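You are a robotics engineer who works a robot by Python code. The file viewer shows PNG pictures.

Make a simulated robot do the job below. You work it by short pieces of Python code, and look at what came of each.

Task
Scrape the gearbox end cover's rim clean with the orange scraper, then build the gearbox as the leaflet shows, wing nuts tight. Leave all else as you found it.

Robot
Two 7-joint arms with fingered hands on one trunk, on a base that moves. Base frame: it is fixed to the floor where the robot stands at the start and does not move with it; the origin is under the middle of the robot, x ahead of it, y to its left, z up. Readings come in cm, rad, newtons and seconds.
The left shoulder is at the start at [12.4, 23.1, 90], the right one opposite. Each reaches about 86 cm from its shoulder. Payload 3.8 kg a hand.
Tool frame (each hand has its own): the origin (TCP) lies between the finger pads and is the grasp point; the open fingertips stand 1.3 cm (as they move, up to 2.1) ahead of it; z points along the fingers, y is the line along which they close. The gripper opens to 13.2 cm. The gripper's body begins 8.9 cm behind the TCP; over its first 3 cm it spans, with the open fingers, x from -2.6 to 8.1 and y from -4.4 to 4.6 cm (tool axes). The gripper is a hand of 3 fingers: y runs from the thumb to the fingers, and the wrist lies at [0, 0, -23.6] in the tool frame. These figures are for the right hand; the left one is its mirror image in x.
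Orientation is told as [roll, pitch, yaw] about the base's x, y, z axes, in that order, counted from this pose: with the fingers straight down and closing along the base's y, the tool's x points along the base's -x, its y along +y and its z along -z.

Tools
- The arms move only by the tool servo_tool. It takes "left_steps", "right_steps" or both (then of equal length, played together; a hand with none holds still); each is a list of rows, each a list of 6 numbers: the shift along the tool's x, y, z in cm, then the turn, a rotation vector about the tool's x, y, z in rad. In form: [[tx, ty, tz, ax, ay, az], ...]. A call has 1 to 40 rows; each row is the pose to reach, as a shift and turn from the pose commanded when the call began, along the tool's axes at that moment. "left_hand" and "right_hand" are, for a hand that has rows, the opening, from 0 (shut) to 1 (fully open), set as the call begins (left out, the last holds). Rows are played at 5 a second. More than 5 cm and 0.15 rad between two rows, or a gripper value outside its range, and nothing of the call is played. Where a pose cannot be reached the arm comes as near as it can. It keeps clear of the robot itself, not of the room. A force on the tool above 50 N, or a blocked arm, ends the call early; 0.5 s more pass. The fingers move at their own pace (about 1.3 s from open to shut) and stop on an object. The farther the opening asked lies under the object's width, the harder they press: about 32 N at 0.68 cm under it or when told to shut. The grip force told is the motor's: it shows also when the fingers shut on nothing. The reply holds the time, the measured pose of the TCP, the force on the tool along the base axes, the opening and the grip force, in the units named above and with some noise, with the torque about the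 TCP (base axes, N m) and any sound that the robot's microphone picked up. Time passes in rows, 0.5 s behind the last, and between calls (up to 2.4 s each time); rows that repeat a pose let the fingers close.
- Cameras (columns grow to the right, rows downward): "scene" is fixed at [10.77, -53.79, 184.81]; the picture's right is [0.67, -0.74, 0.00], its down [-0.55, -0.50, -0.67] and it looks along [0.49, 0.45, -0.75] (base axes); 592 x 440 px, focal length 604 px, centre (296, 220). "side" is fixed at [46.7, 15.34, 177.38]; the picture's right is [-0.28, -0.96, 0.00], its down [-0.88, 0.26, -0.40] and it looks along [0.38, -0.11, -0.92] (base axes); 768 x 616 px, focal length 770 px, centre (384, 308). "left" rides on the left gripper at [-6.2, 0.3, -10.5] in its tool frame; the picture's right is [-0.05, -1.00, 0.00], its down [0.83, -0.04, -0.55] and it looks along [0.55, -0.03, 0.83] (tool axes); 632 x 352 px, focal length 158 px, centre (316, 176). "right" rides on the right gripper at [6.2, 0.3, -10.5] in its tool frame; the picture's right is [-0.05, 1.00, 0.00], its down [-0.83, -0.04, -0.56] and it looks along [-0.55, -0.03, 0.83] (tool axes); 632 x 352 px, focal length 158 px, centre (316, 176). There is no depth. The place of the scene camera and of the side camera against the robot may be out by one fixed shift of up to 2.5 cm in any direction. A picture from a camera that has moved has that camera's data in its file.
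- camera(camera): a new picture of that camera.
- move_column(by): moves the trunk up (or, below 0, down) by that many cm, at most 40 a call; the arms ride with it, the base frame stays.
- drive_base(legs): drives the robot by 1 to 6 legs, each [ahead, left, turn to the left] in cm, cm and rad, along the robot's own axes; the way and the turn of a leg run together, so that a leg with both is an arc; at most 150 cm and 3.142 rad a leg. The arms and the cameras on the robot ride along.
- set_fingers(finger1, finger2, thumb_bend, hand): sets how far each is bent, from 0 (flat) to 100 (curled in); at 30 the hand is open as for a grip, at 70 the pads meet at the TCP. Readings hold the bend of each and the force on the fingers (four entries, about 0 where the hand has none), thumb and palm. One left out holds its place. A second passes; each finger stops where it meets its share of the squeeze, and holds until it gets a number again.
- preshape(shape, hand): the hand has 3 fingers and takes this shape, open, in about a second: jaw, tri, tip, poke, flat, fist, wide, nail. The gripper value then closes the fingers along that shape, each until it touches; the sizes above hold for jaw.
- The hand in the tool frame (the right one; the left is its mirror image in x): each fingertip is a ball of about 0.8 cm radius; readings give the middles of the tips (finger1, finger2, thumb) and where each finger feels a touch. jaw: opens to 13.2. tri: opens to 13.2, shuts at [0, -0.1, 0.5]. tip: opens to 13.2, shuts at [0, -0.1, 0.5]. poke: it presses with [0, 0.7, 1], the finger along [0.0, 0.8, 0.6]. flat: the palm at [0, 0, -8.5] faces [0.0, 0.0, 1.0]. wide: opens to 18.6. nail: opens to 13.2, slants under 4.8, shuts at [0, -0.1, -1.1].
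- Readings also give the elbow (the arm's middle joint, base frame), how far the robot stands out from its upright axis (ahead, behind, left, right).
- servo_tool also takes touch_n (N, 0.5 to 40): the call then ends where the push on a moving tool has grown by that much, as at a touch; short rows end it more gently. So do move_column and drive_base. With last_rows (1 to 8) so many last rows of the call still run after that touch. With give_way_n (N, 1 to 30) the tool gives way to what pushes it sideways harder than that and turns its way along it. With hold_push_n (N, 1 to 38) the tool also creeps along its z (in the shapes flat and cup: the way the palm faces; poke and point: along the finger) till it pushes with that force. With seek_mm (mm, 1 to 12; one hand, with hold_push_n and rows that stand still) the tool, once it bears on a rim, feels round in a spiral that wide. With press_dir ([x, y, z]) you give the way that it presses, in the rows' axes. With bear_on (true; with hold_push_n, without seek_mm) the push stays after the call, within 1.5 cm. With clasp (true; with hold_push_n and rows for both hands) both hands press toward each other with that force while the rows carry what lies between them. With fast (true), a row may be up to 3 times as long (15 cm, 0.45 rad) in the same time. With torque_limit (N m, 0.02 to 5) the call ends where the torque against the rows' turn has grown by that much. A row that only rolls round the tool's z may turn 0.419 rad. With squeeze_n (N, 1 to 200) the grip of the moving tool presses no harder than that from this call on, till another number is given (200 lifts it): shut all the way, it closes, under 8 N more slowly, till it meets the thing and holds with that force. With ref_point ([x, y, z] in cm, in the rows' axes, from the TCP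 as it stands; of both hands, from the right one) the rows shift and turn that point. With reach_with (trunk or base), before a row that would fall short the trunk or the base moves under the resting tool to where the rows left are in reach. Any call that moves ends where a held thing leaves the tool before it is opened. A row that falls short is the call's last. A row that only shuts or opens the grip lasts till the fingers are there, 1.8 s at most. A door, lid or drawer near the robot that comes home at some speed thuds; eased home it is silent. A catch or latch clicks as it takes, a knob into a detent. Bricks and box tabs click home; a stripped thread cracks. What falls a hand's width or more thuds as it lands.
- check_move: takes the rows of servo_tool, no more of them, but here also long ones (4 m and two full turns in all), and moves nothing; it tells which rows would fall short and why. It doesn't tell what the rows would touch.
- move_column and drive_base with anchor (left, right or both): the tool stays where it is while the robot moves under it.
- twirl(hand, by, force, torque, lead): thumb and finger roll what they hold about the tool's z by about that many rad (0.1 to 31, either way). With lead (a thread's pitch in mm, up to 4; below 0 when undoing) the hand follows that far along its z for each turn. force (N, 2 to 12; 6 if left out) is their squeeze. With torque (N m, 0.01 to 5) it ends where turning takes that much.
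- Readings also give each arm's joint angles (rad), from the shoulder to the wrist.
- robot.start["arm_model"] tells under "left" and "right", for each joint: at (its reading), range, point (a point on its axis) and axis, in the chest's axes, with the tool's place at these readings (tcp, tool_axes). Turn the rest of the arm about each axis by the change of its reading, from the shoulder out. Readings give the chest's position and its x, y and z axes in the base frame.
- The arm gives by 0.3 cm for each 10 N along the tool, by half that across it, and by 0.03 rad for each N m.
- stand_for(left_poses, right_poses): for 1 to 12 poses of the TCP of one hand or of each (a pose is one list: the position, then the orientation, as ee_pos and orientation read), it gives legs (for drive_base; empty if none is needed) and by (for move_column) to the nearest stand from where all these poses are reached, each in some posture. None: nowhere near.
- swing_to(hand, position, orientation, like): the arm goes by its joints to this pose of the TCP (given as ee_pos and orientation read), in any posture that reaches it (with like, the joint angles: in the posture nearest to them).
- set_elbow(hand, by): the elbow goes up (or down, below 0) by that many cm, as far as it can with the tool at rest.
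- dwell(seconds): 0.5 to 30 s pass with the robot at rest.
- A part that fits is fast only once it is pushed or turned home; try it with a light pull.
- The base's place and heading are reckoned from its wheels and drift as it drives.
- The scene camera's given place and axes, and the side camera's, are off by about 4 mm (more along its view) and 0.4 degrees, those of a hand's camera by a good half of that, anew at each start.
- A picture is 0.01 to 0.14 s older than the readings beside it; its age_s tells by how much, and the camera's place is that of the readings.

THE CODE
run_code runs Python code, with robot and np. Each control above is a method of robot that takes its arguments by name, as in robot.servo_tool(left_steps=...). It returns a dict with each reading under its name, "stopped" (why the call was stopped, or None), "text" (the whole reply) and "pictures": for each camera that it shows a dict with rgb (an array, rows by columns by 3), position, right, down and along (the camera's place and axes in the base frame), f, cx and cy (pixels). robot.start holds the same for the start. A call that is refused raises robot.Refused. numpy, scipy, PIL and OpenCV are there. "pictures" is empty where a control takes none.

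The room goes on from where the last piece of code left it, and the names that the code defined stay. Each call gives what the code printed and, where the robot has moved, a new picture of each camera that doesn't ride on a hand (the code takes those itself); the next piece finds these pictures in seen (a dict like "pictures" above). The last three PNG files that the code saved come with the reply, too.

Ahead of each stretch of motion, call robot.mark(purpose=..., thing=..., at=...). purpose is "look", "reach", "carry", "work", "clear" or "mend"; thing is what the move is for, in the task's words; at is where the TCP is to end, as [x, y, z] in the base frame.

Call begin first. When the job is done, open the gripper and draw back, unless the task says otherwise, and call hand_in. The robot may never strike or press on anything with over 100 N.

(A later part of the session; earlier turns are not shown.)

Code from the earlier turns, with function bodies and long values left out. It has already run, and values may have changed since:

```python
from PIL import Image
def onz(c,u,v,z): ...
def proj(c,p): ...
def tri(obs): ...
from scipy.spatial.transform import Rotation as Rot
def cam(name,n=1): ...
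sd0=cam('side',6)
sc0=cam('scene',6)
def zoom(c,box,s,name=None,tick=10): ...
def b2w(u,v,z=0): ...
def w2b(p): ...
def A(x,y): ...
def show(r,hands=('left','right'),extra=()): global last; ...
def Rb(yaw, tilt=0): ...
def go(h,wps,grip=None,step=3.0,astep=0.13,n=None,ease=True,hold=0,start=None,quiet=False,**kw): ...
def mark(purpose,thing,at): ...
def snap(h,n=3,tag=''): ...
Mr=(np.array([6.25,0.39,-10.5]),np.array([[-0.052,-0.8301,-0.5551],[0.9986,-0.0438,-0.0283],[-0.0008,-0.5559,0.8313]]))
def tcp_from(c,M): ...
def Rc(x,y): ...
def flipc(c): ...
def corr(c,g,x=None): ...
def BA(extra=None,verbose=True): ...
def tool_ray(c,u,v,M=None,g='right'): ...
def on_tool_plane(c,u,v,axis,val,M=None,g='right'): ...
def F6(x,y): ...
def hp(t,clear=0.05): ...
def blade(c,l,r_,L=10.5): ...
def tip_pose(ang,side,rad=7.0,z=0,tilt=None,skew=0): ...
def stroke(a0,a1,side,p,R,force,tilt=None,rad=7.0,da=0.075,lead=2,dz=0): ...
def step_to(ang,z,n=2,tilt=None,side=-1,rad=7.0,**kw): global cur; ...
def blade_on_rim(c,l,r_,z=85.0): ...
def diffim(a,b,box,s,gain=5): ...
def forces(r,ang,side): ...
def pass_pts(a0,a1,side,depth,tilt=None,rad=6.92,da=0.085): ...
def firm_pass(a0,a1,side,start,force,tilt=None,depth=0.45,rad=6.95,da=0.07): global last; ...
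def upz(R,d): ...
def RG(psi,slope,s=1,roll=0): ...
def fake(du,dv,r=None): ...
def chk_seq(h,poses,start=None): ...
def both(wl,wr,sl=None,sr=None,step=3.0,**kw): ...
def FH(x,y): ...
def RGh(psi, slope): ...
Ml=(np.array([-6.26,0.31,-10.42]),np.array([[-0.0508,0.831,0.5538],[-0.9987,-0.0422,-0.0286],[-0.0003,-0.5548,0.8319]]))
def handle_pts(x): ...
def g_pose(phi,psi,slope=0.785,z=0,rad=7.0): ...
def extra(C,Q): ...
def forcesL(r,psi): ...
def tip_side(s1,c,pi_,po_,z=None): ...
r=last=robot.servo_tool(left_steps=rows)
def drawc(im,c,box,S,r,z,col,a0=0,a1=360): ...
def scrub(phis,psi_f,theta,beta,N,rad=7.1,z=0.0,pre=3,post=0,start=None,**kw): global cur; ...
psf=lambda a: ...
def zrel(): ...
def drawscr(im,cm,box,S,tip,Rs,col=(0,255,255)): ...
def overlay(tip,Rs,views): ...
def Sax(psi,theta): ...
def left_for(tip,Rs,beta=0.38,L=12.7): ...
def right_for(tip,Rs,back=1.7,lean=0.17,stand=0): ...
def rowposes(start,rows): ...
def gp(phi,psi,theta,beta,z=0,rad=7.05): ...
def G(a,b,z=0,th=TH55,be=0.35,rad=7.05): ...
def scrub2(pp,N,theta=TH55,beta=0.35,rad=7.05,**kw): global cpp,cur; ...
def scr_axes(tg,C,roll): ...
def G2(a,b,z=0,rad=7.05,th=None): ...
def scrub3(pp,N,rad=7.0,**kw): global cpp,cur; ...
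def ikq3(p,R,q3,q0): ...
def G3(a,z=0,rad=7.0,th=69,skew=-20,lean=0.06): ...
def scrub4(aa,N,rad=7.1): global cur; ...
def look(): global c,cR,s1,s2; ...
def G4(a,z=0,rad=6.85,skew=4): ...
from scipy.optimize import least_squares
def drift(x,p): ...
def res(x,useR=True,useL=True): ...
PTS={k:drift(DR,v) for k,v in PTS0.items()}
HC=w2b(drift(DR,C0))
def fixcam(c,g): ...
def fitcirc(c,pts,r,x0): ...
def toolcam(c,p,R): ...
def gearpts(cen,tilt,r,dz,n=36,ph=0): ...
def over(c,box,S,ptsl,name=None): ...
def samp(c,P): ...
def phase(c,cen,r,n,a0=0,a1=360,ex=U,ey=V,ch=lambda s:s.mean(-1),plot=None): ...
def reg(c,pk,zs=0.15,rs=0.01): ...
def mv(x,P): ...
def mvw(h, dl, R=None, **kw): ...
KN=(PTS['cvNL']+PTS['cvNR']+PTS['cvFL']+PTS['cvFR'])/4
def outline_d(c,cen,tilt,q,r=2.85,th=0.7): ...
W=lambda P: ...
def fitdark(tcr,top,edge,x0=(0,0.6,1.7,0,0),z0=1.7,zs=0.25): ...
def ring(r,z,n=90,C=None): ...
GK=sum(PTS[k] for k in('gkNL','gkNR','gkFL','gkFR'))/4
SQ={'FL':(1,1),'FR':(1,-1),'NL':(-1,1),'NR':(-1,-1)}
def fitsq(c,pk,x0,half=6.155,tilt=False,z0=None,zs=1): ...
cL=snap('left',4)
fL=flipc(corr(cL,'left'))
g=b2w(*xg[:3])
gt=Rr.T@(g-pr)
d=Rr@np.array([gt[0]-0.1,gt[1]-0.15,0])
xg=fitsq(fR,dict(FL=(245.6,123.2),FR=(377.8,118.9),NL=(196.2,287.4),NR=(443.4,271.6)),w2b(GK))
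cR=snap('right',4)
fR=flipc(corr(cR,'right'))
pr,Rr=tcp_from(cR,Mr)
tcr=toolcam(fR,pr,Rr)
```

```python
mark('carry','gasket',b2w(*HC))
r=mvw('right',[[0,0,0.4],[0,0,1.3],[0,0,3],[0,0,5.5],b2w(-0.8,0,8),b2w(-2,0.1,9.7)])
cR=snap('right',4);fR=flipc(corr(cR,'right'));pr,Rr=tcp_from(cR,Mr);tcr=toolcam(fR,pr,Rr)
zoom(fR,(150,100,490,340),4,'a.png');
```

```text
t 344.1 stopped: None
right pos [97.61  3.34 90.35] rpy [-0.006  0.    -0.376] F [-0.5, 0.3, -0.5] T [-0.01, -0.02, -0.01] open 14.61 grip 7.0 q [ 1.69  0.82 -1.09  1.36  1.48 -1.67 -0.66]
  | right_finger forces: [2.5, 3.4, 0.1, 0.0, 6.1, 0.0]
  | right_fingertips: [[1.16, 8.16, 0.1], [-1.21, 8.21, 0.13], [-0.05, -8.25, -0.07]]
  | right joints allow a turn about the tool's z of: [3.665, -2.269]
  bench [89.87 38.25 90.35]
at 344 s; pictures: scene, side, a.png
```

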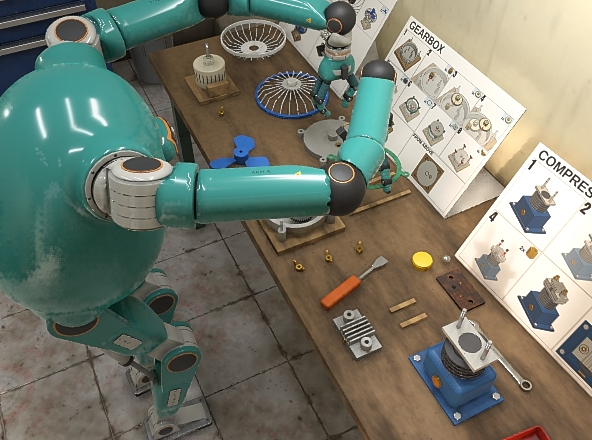

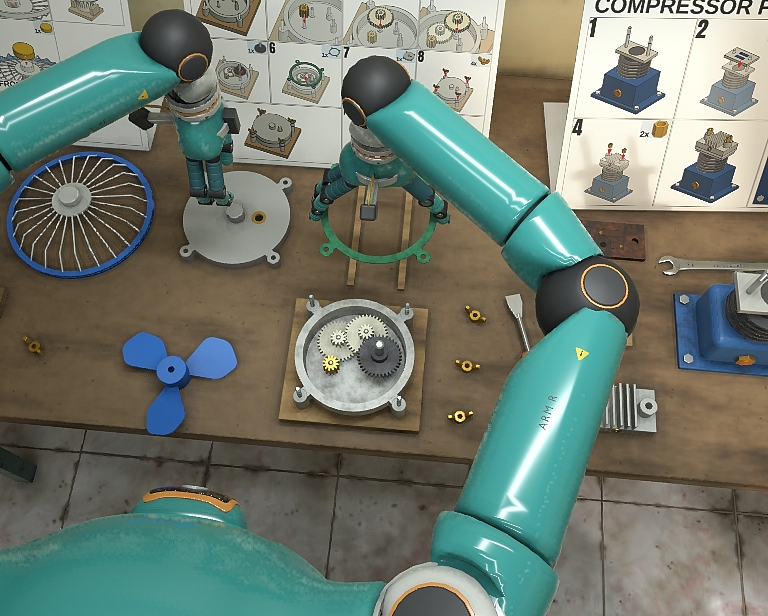

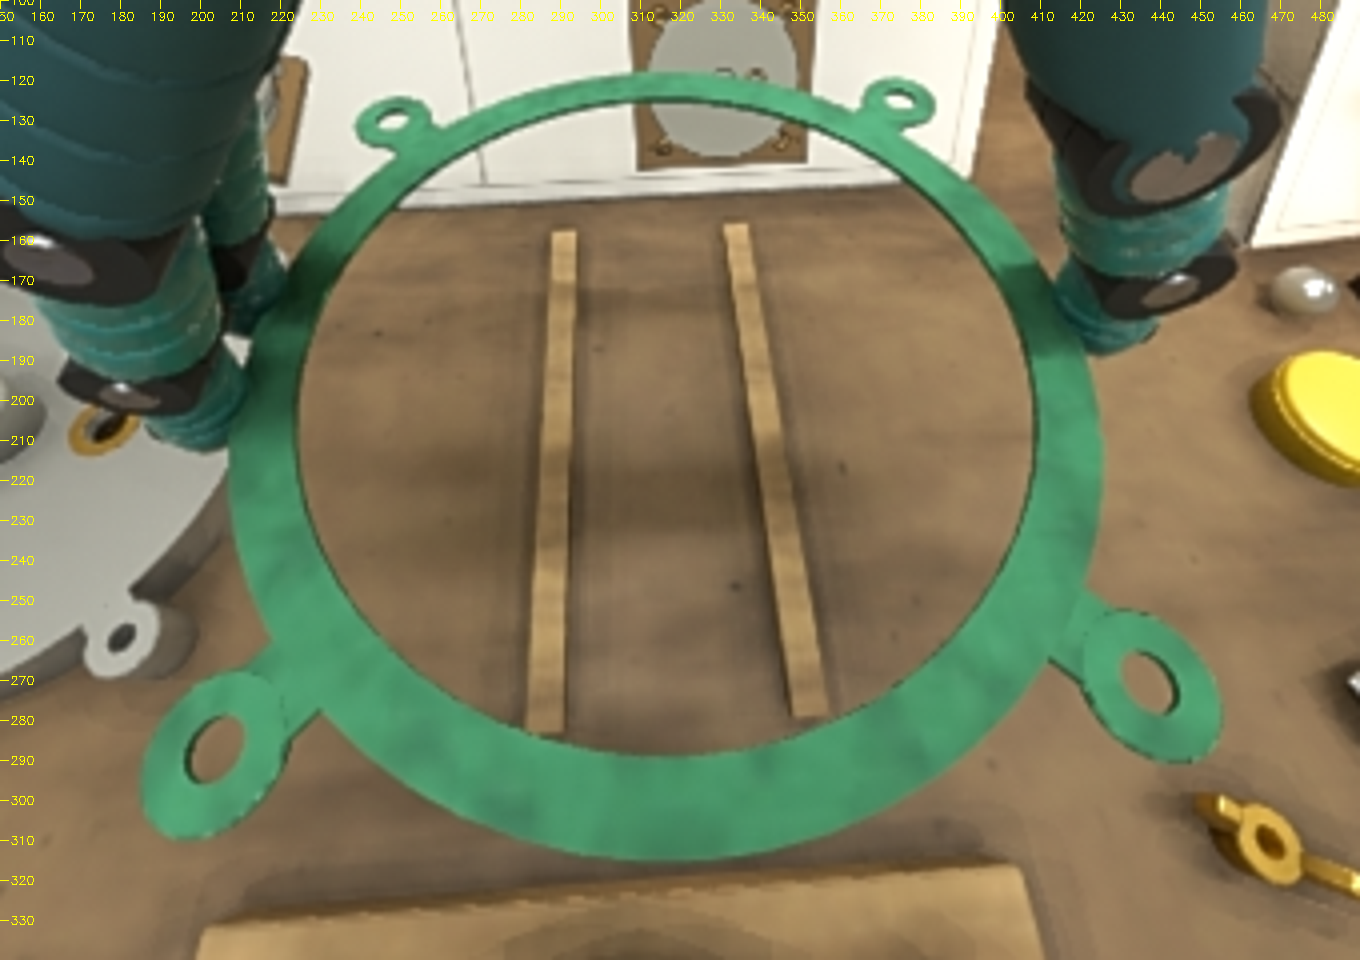

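```python
xg=fitsq(fR,dict(FL=(248.2,129.4),FR=(375,124.5),NL=(203.6,287),NR=(437.3,270.4)),w2b(pr),tilt=True)
ST=sum(PTS['stud'+k] for k in SQ)/4
hy=np.mean([np.angle(complex(*w2b(PTS['stud'+k]-ST)[:2])/complex(*SQ[k])) for k in SQ]);print(np.degrees(hy),w2b(ST))
gt=Rr.T@(b2w(*xg[:3])-pr);print(gt)
Rn=Rot.from_euler('z',hy-xg[3]).as_matrix()@Rot.from_rotvec(-b2w(xg[4],xg[5],0)).as_matrix()@Rr
t=ST-Rn@gt
r=go('right',[(pr+(t-pr)*[0.3,0.3,0]+[0,0,0.8],Rn),(t+b2w(1.5,0,3.3),Rn),(t+[0,0,0.8],Rn)],step=2.5,start=(pr,Rr),hold=1)
cR=snap('right',4);fR=flipc(corr(cR,'right'));pr,Rr=tcp_from(cR,Mr);tcr=toolcam(fR,pr,Rr)
cs=fixcam(cam('side',4),'side')
zoom(fR,(150,100,490,340),4,'a.png');zoom(cs,(275,270,435,425),7,'b.png');
```

```text
[89.61 38.32 90.49] [-0.48 -0.39  0.7 ] [-0.2  0.1  0.2  0.1  0.  -0.1  0.  -0. ]
-0.8906460208487953 [72.08 40.04 87.72]
[ 0.1   0.21 -0.15]
t 346.4 stopped: None
right pos [81.95 11.26 88.28] rpy [ 0.003 -0.01  -0.385] F [-0.1, -0.4, -0.6] T [-0.01, 0.02, -0.03] open 14.61 grip 7.0 q [ 1.54  1.   -1.06  2.12  1.49 -1.66 -0.1 ]
  | right_bend: [23.0, 22.0, 20.0]
  | right_finger forces: [3.0, 3.5, 0.1, 0.0, 6.3, 0.0]
  | right_fingertips: [[1.24, 8.28, -0.01], [-1.21, 8.21, 0.13], [-0.05, -8.25, -0.07]]
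  | right joints allow a turn about the tool's z of: [3.142, -2.793]
  bench [72.4  40.   88.28] rows 11
at 346 s; pictures: scene, side, a.png, b.png
```

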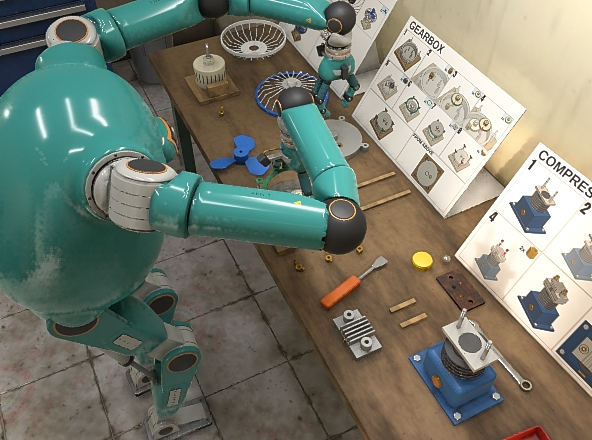

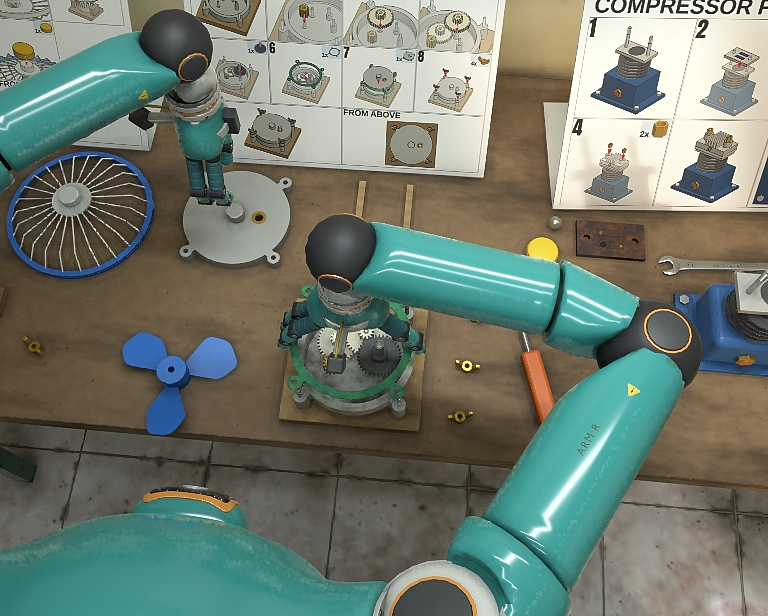

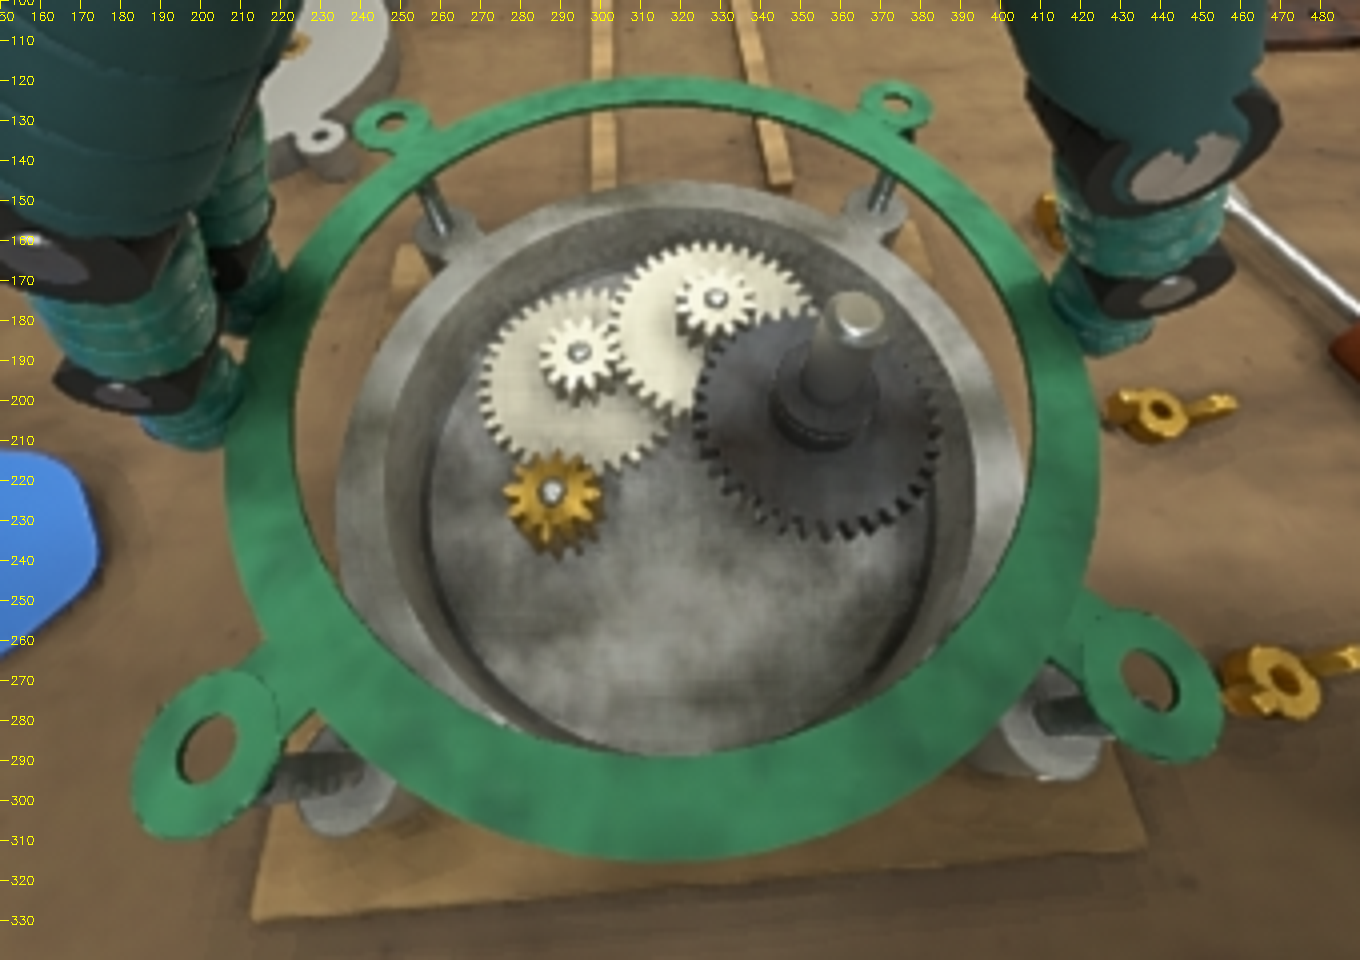

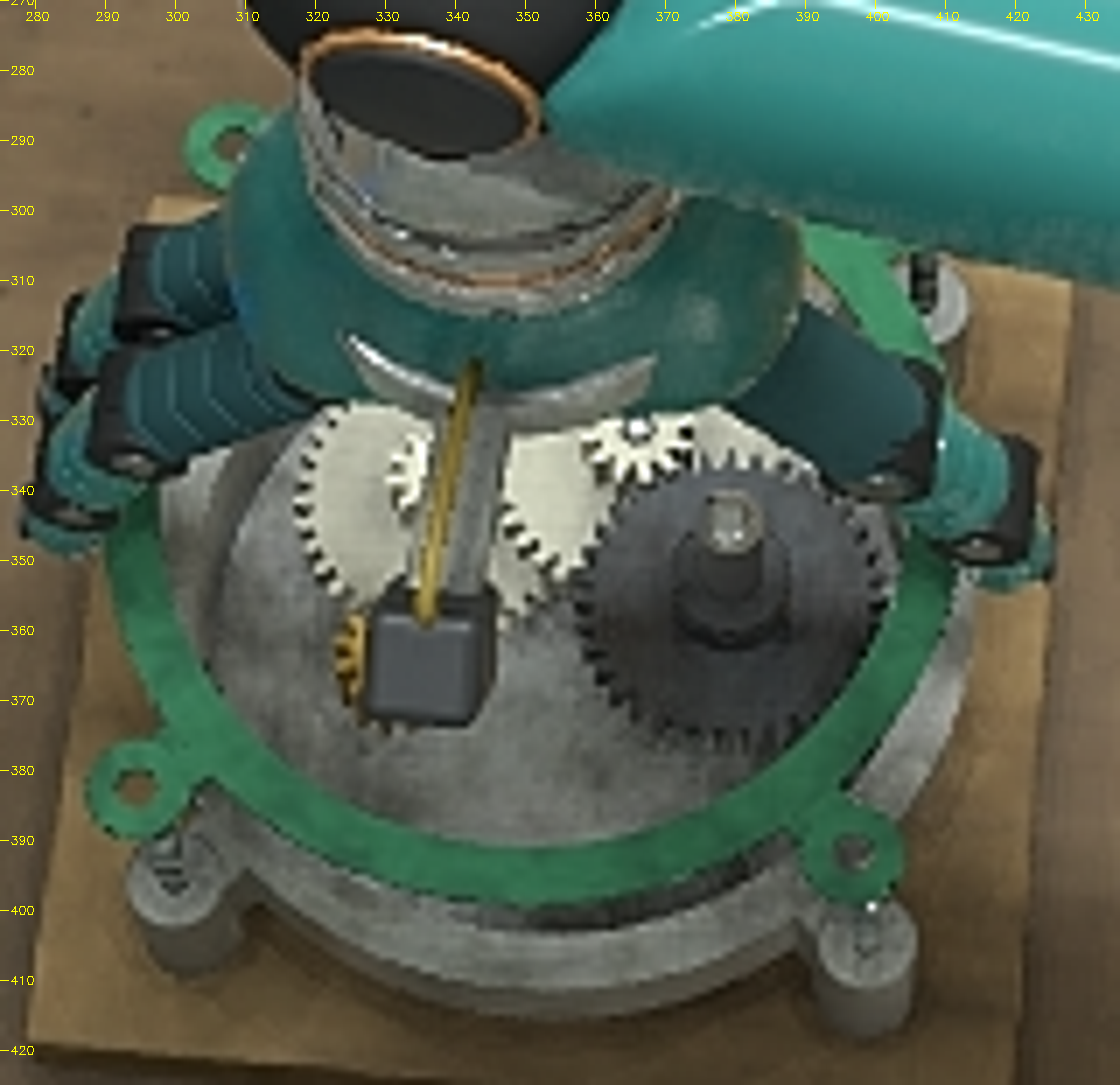

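```python
PTS['shaft']=PTS['sh4']+[0,0,4.63]
x=reg(fR,dict(pin1=(288.2,222.7),pin2=(294.9,188),pin3=(328.8,174.5),shaft=(364.3,179),lugFL=(260.5,158.5),lugFR=(368.8,152.7),lugNL=(236.7,293.5),lugNR=(412.7,279.5)))
xg=fitsq(fR,dict(FL=(248,130),FR=(373.6,125.2),NL=(201.7,286.8),NR=(437.3,270)),w2b(pr),tilt=True)
print('err',xg[:3]-w2b(mv(x,ST)),np.degrees(xg[3]-hy-x[3]))
zz=xg[2]-x[2]
for k,q in dict(NL=(294.6,382.6),NR=(396.8,392),FL=(308.8,290.8)).items(): print(k,w2b(onz(cs,*q,zz)-PTS['stud'+k]),proj(cs,PTS['stud'+k]))
```

```text
shift [-0.29 -0.13  0.01  0.  ] res [-0.3  0.3 -0.3 -0.1  0.   0.   0.9  0.2  0.3 -0.6 -0.3 -0.8  0.5  0.3 -1.   0.2]
[72.27 40.16 88.52] [-0.92  0.17  1.25] [-0.3  0.2  0.6  0.1 -0.1  0.  -0.1 -0.2]
err [0.47 0.24 0.8 ] -0.24131726565645906
NL [0.48 0.31 0.81] [297.34 388.74]
NR [0.47 0.35 0.76] [399.25 397.93]
FL [0.38 0.26 0.85] [311.01 296.55]
at 346 s; pictures: none, as the robot has not moved
```

```python
mark('work','gasket',pr+b2w(-0.46,-0.28,-3.4))
Rn=Rot.from_euler('z',np.radians(0.2)).as_matrix()@Rot.from_rotvec(-b2w(0,np.radians(0.8),0)).as_matrix()@Rr
r=go('right',[(pr+b2w(-0.4,-0.25,-0.25),Rn),(pr+b2w(-0.46,-0.28,-0.6),Rn)],step=0.3,start=(pr,Rr),ease=False,hold=1)
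cR=snap('right',4);fR=flipc(corr(cR,'right'));pr,Rr=tcp_from(cR,Mr)
cs=fixcam(cam('side',4),'side')
def quad(c,qs,h,S):
    return np.hstack([zoom(c,(int(q[0])-h,int(q[1])-h,int(q[0])+h,int(q[1])+h),S) for q in qs])
a=quad(fR,[(248,132),(373,127),(204,287),(435,270)],25,7);b=quad(cs,[proj(cs,PTS['stud'+k]) for k in SQ],12,14)
b=np.pad(b,((0,0),(0,a.shape[1]-b.shape[1]),(0,0)))
Image.fromarray(np.vstack([a,b])).save('a.png')
```

```text
t 347.4 stopped: None
right pos [81.39 11.17 87.66] rpy [ 0.004 -0.027 -0.385] F [-0.4, -0.1, 1.0] T [0.01, 0.01, 0.01] open 14.61 grip 6.8 q [ 1.52  1.01 -1.07  2.16  1.46 -1.64 -0.08]
  | right_bend: [23.0, 22.0, 20.0]
  | right_finger forces: [3.1, 3.4, 0.1, 0.0, 6.4, 0.0]
  | right_fingertips: [[1.16, 8.14, 0.08], [-1.21, 8.21, 0.13], [-0.05, -8.25, -0.07]]
  | right joints allow a turn about the tool's z of: [3.142, -2.793]
  bench [71.91 39.72 87.66] rows 4
at 347 s; pictures: scene, side, a.png
```

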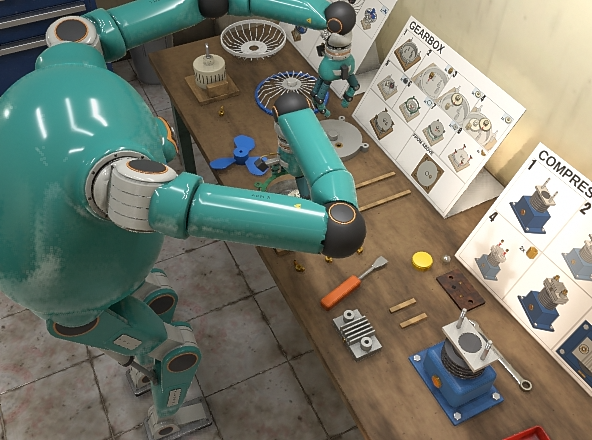

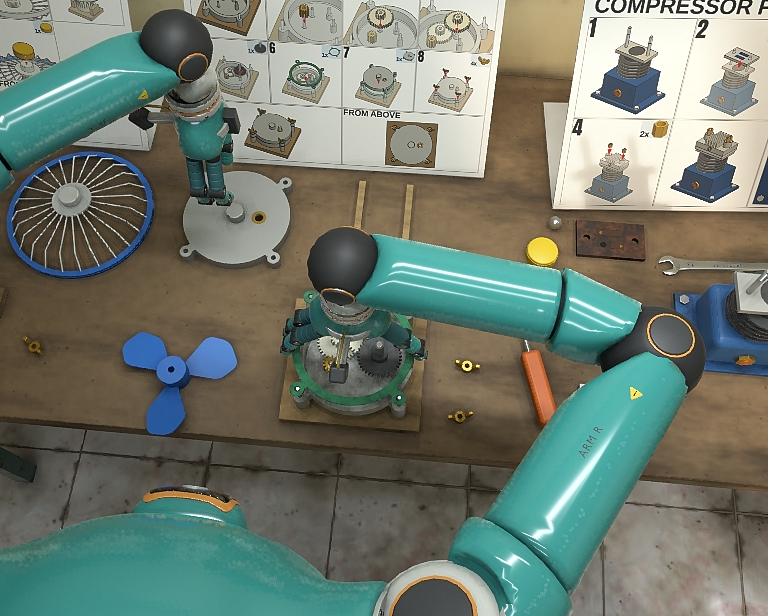

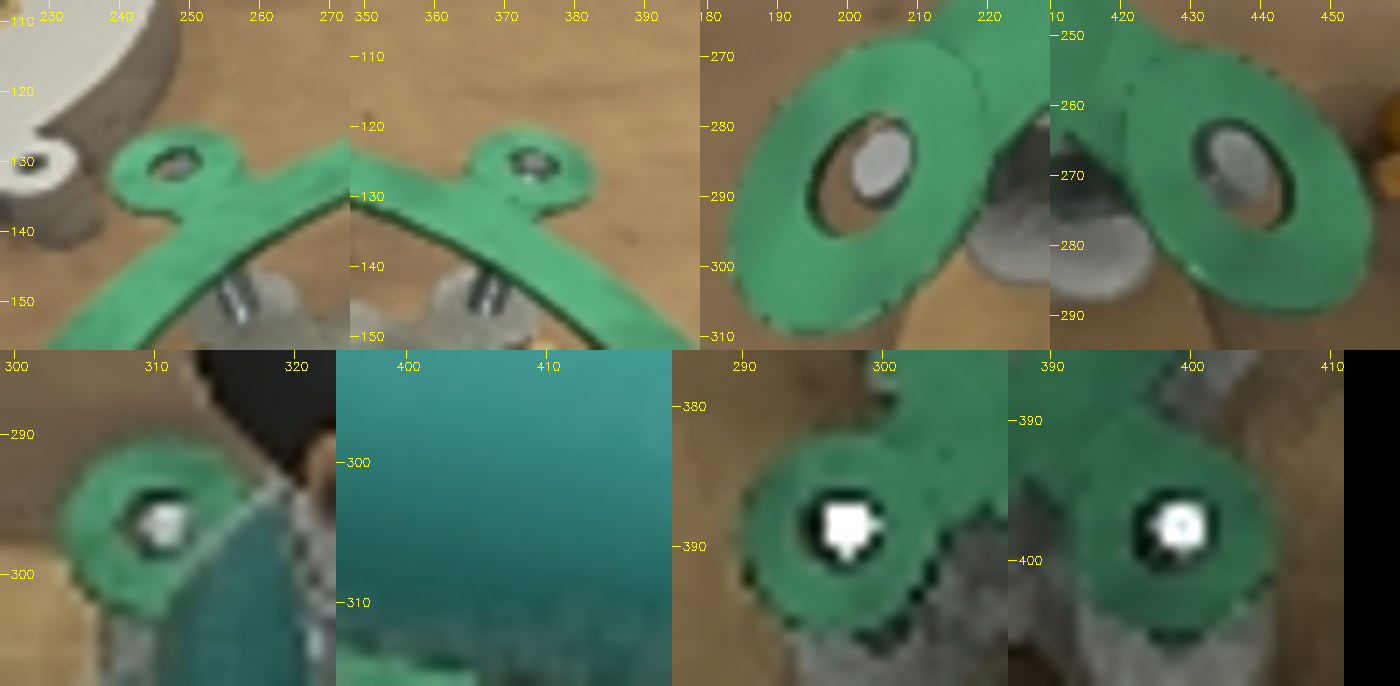

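```python
ex=b2w(0.04,-0.04)
r=mvw('right',[ex-[0,0,z] for z in np.arange(0.2,2.85,0.29)],touch_n=3)
cR=snap('right',4);fR=flipc(corr(cR,'right'));pr,Rr=tcp_from(cR,Mr)
zoom(fR,(150,90,490,330),4,'a.png');
```

```text
t 349.9 stopped: None
right pos [81.51 11.08 84.94] rpy [ 0.005 -0.028 -0.386] F [0.2, 1.1, 2.2] T [-0.03, -0.02, 0.02] open 14.63 grip 7.0 q [ 1.48  0.99 -1.1   2.15  1.39 -1.61 -0.1 ]
  | right_finger forces: [3.3, 3.6, 0.0, 0.0, 6.1, 0.0]
  | right_fingertips: [[1.13, 8.19, 0.01], [-1.18, 8.34, 0.06], [0.06, -8.15, 0.04]]
  | right joints allow a turn about the tool's z of: [3.142, -2.793]
  bench [72.06 39.68 84.94]
at 350 s; pictures: scene, side, a.png
```

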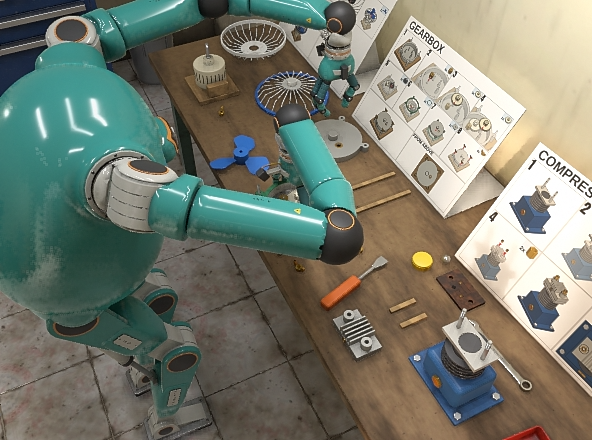

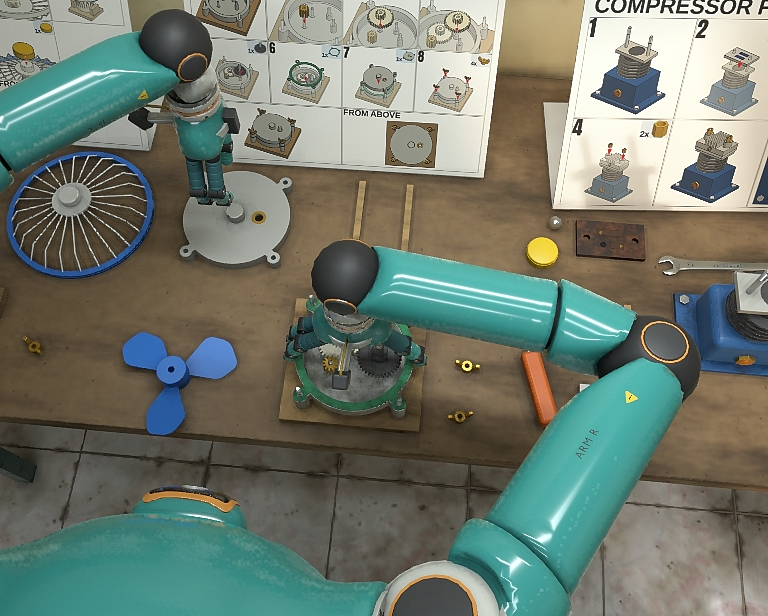

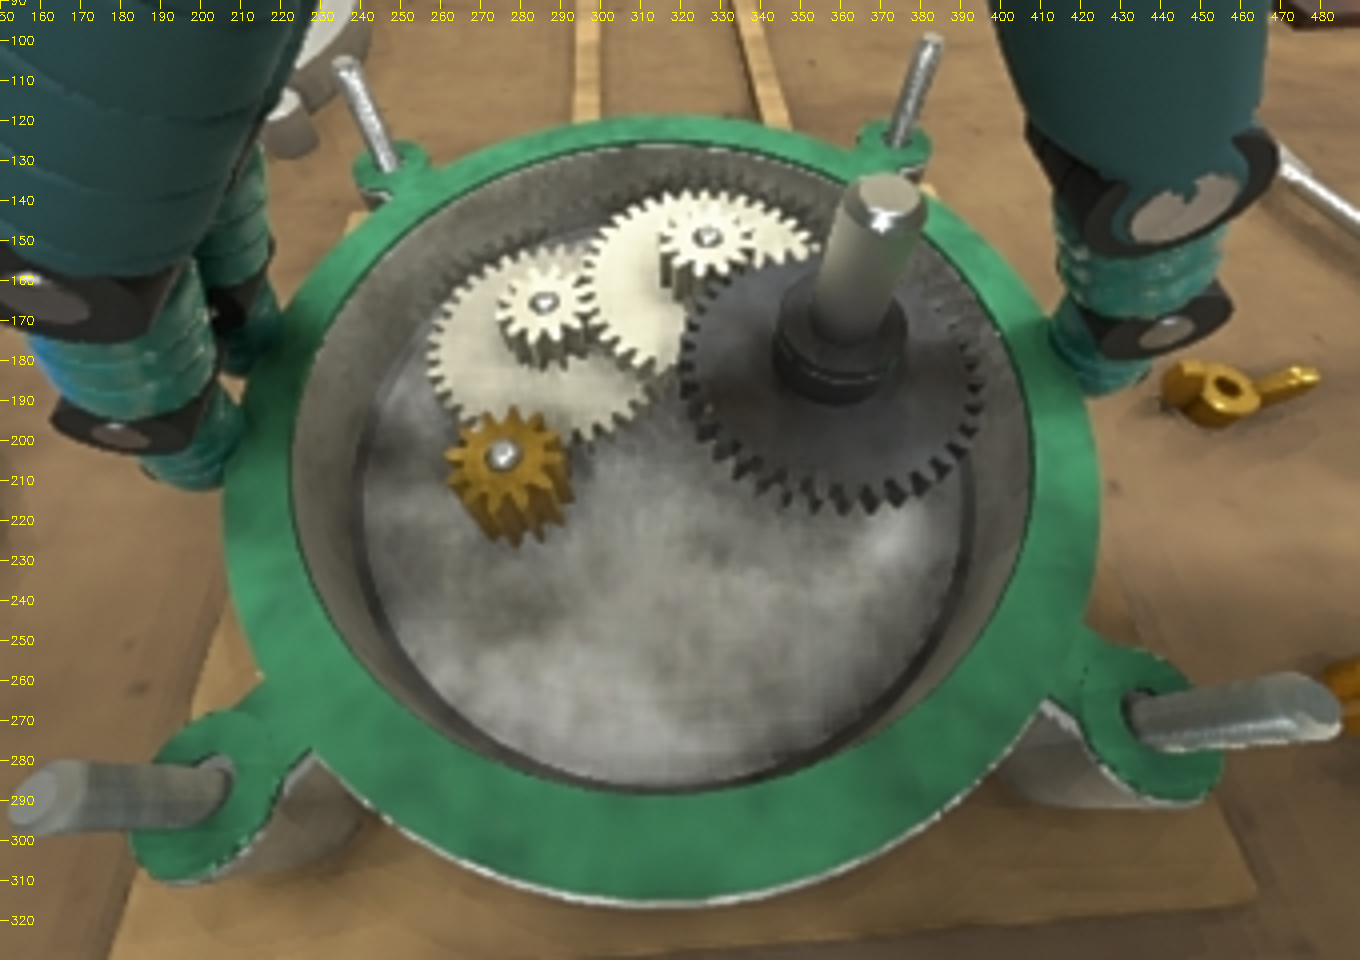

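```python
mark('clear','gasket',pr+[0,0,8])
r=mvw('right',[[0,0,0]]*2+[[0,0,0.8],[0,0,3.5],[0,0,7]],right_hand=0.89)
cR=snap('right',4);fR=flipc(corr(cR,'right'));pr,Rr=tcp_from(cR,Mr)
cL=snap('left',4);fL=flipc(corr(cL,'left'));pl,Rl=tcp_from(cL,Ml)
cs=fixcam(cam('side',6),'side');cc=fixcam(cam('scene',4),'scene')
zoom(fL,(240,165,390,305),7,'a.png')
a=zoom(cs,(170,165,300,275),6);b=zoom(cs,(410,35,500,115),8)
Image.fromarray(np.hstack([a,np.pad(b,((0,20),(0,0),(0,0)))])).save('b.png')
Image.fromarray(np.vstack([quad(sd0,[(475,315),(467,366),(460,416),(33,346)],17,10),quad(sc0,[(359,247),(328,257),(298,265),(221,112)],10,17)])).save('c.png')
```

```text
t 352.2 stopped: None
right pos [81.57 11.01 91.71] rpy [ 0.005 -0.027 -0.384] F [-0.2, 0.0, -1.1] T [0.02, 0.02, 0.03] open 16.62 grip 0.0 q [ 1.59  1.03 -1.02  2.15  1.55 -1.69 -0.08]
  | right_finger forces: [0.1, 0.0, 0.1, 0.1, 0.1, 0.1]
  | right_fingertips: [[1.2, 9.03, -0.5], [-1.2, 9.07, -0.64], [0.03, -9.18, -0.73]]
  | right joints allow a turn about the tool's z of: [2.967, -2.793]
  bench [72.14 39.63 91.71]
at 352 s; pictures: scene, side, a.png, b.png, c.png
```

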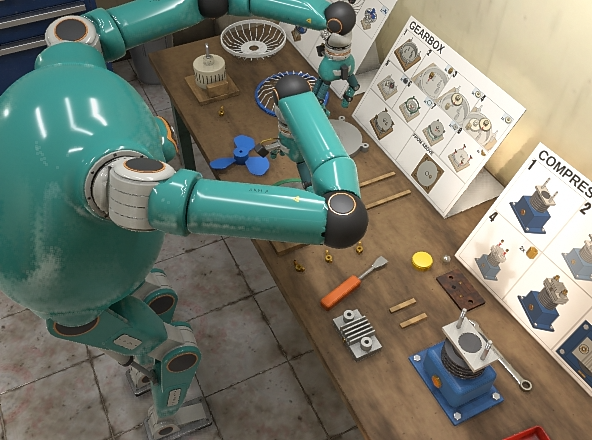

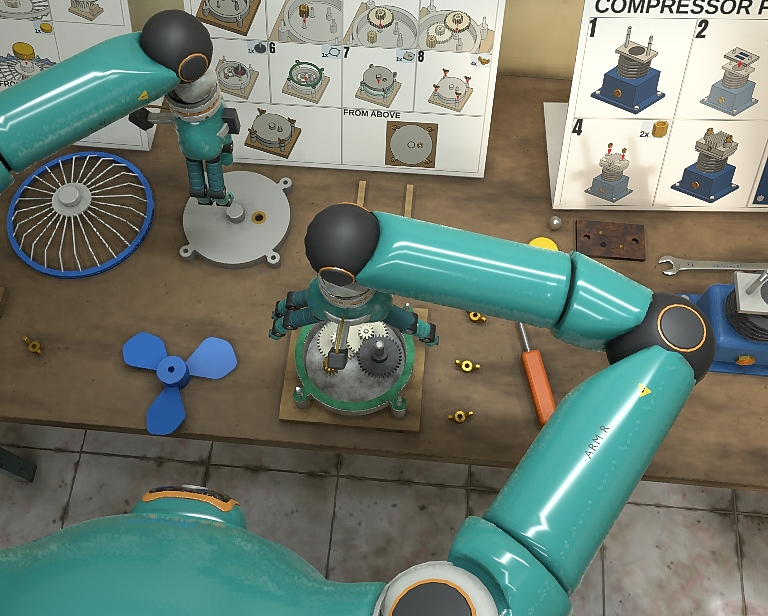

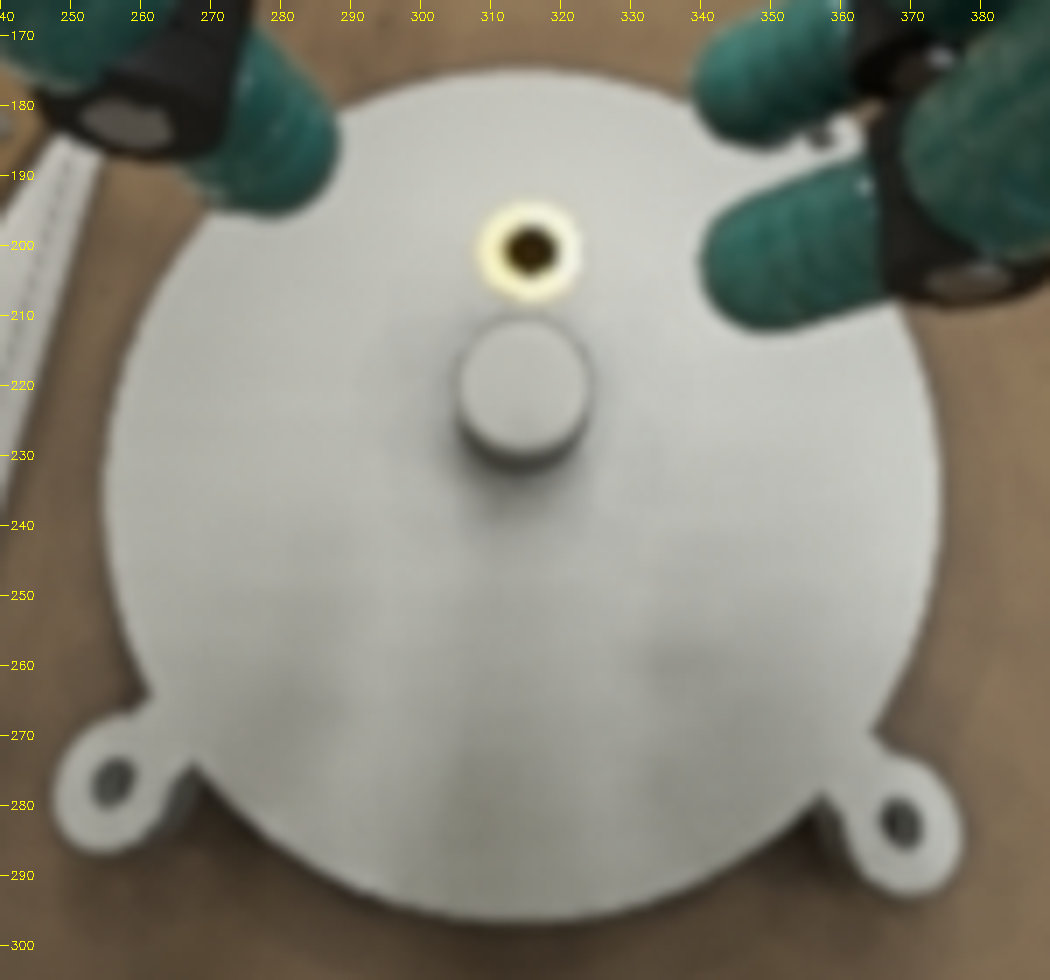

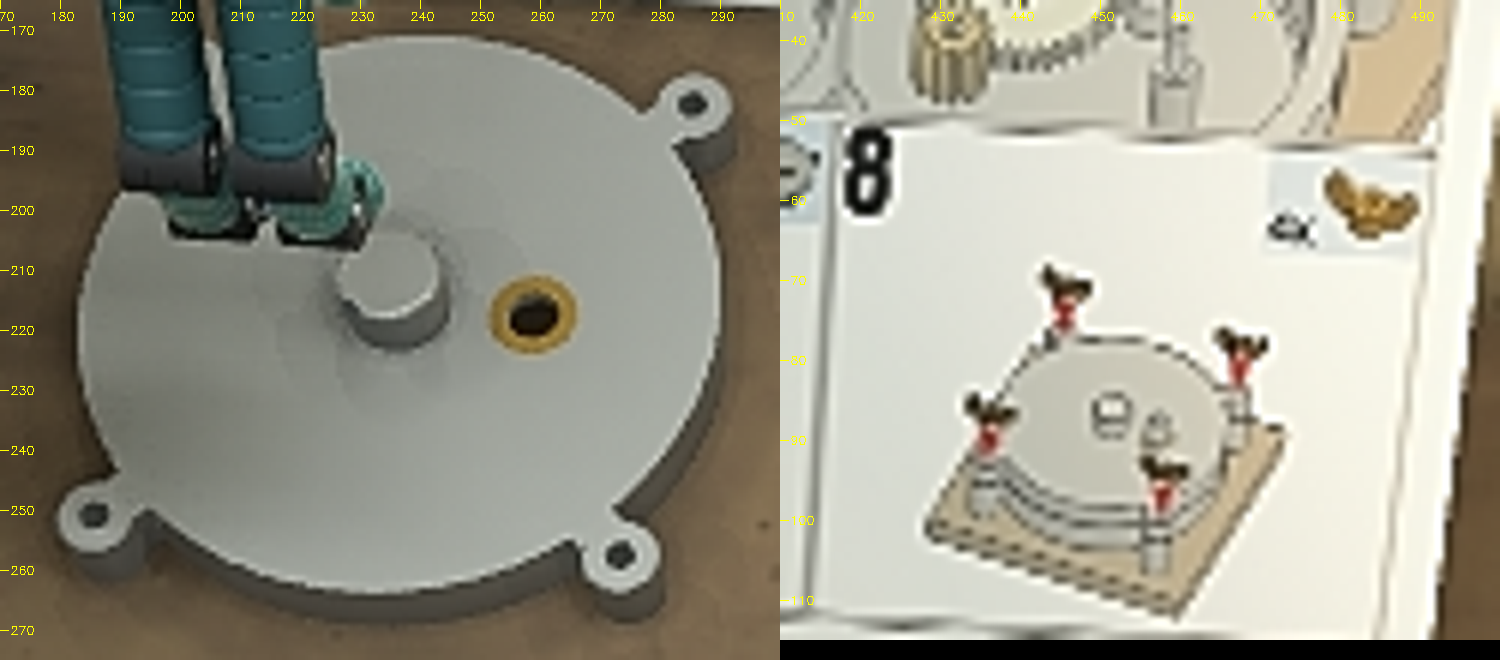

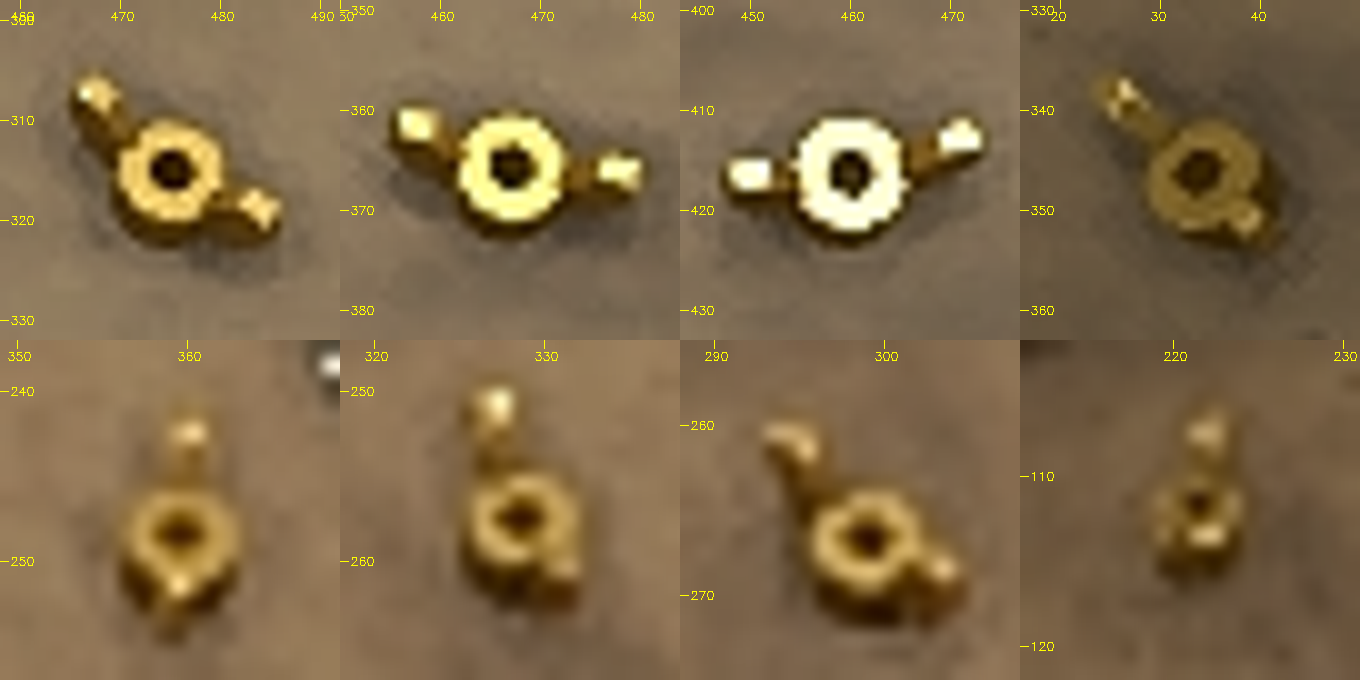

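```python
WN={3:[((475.1,314.9),(359.6,248.3)),((467.6,307.3),(360.1,242.4)),((483.8,318.7),(359.4,251.3))],
2:[((467.1,365.7),(328.6,257.4)),((457.6,361.4),(327.3,250.7)),((477.8,366),(331,260.4))],
1:[((460.1,416.3),(299.1,266.6)),((450,416.3),(294.8,261)),((471,412.8),(303.4,268.4))],
4:[((33.9,346.3),(221.4,111.5)),((26.3,338),(221.9,107.4)),((38.4,350.7),(222,113.3))]}
NUT={}
for k,o in WN.items():
    P=[tri([(cs,*a),(cc,*b)])[0] for a,b in o];d=w2b(P[1]-P[2]);NUT[k]=(P[0],np.degrees(np.arctan2(d[1],d[0])))
    print(k,w2b(P[0]),w2b(P[1]),w2b(P[2]),'span',np.linalg.norm(d).round(2),'dir',NUT[k][1].round(1))
print(np.linalg.norm(onz(cs,454.6,416.3,81.1)-onz(cs,465.5,416.3,81.1)),np.linalg.norm(onz(cs,447.6,416.6,81.8)-onz(cs,473.2,412.5,81.8)),np.linalg.norm(onz(cs,450,414.6,81.8)-onz(cs,450,418,81.8)))
xc=fitsq(fL,dict(FL=(256.2,276.8),NL=(368.7,282.6),NR=(357.5,184.6)),w2b(KN))
print('bush',w2b(onz(fL,315.8,200.8,xc[2]+0.1)),[np.round(w2b(onz(fL,314.8,220,z)),2) for z in(82.5,83,83.5)])
P_,e=tri([(fL,314.8,220),(cs,234.4,210.5)]);print(w2b(P_),e,np.linalg.norm(onz(fL,305.5,220,P_[2])-onz(fL,324,220,P_[2])))
print([np.round(w2b(onz(cs,234.4,210.5,z)),2) for z in(83,83.3,83.6)],w2b(KN),w2b(pl))
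```

```text
3 [80.32 24.57 81.18] [81.1  25.66 81.65] [79.55 23.46 81.82] span 2.69 dir 54.9
2 [72.96 25.42 81.19] [73.27 26.73 81.84] [72.79 24.08 81.78] span 2.69 dir 79.6
1 [66.07 26.08 81.18] [65.74 27.42 81.82] [66.42 24.79 81.88] span 2.72 dir 104.5
4 [71.29 82.55 81.02] [72.05 83.59 81.5 ] [70.99 81.88 80.87] span 2.11 dir 58.3
1.3903642954654114 3.3113223397813107 0.44378354381936563
[92.73 58.75 81.81] [-0.19] [-0.1 -0.2  0.3  0.  -0.2  0.2]
bush [92.73 55.57 81.91] [array([92.74, 58.53, 82.5 ]), array([92.73, 58.7 , 83.  ]), array([92.72, 58.87, 83.5 ])]
[92.7  58.83 83.31] [array([0.2, 0.2]), array([ 0.2, -0.1])] 2.2708121495250455
[array([92.85, 58.93, 83.  ]), array([92.68, 58.85, 83.3 ]), array([92.5 , 58.77, 83.6 ])] [92.77 58.82 81.68] [92.59 58.89 91.9 ]
at 352 s; pictures: none, as the robot has not moved
```

```python
RX=lambda a:Rot.from_euler('x',np.radians(a)).as_matrix()
kn=b2w(92.72,58.8,83.3);tl=kn-Rl@[0,0.3,0];tl[2]=83.2
def nutR(k,flip=0): return Rb(np.radians(NUT[k][1]+flip))@RX(-4)
Rn=nutR(3);NP=np.array([0.1,0.42,0.3]);tr=NUT[3][0]-Rn@NP+[0,0,4]
mark('reach','end cover (left hand), wing nut (right hand)',tl)
rows=both([(tl+[0,0,4],Rl),(tl,Rl)],[(b2w(76,31,93),Rb(np.radians(25))),(tr+[0,0,4.5]+b2w(-0.5,1),Rb(np.radians(50))),(tr,Rn)],sl=(pl,Rl),sr=(pr,Rr),step=2.5)
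print(len(rows['left_steps']))
r=robot.servo_tool(**rows,right_hand=0.14,squeeze_n=30);show(r,extra=('fingertips',))
cR=snap('right',4);fR=flipc(corr(cR,'right'));pr,Rr=tcp_from(cR,Mr);tcr=toolcam(fR,pr,Rr)
cL=snap('left',4);fL=flipc(corr(cL,'left'));pl,Rl=tcp_from(cL,Ml);tcl=toolcam(fL,pl,Rl)
zoom(fL,(150,100,490,340),4,'a.png');over(fR,(270,160,360,250),11,[(NUT[3][0],(255,0,0))],'b.png');
```

```text
12
t 355.1 stopped: None
left pos [108.23  21.47  83.38] rpy [-0.002  0.004  1.199] F [-0.5, -0.4, 0.1] T [0.03, 0.0, 0.01] open 3.76 grip 0.0 q [ 1.8   0.55 -1.41  0.99 -1.54  1.42  0.81]
right pos [84.13 -5.96 85.59] rpy [0.074 0.002 0.594] F [0.3, -0.3, 0.2] T [0.01, 0.0, 0.01] open 2.4 grip 0.1 q [ 1.38  1.26 -1.    1.77  1.57 -1.55 -1.71]
  | left_fingertips: [[-1.25, 2.84, 0.62], [1.22, 2.67, 0.59], [0.08, -2.9, 0.46]]
  | right_fingertips: [[1.2, 1.48, 0.26], [-1.2, 1.45, 0.36], [0.0, -1.85, 0.23]]
  | left joints allow a turn about the tool's z of: [3.665, -2.094]
  | right joints allow a turn about the tool's z of: [4.712, -1.222]
at 355 s; pictures: scene, side, a.png, b.png
```

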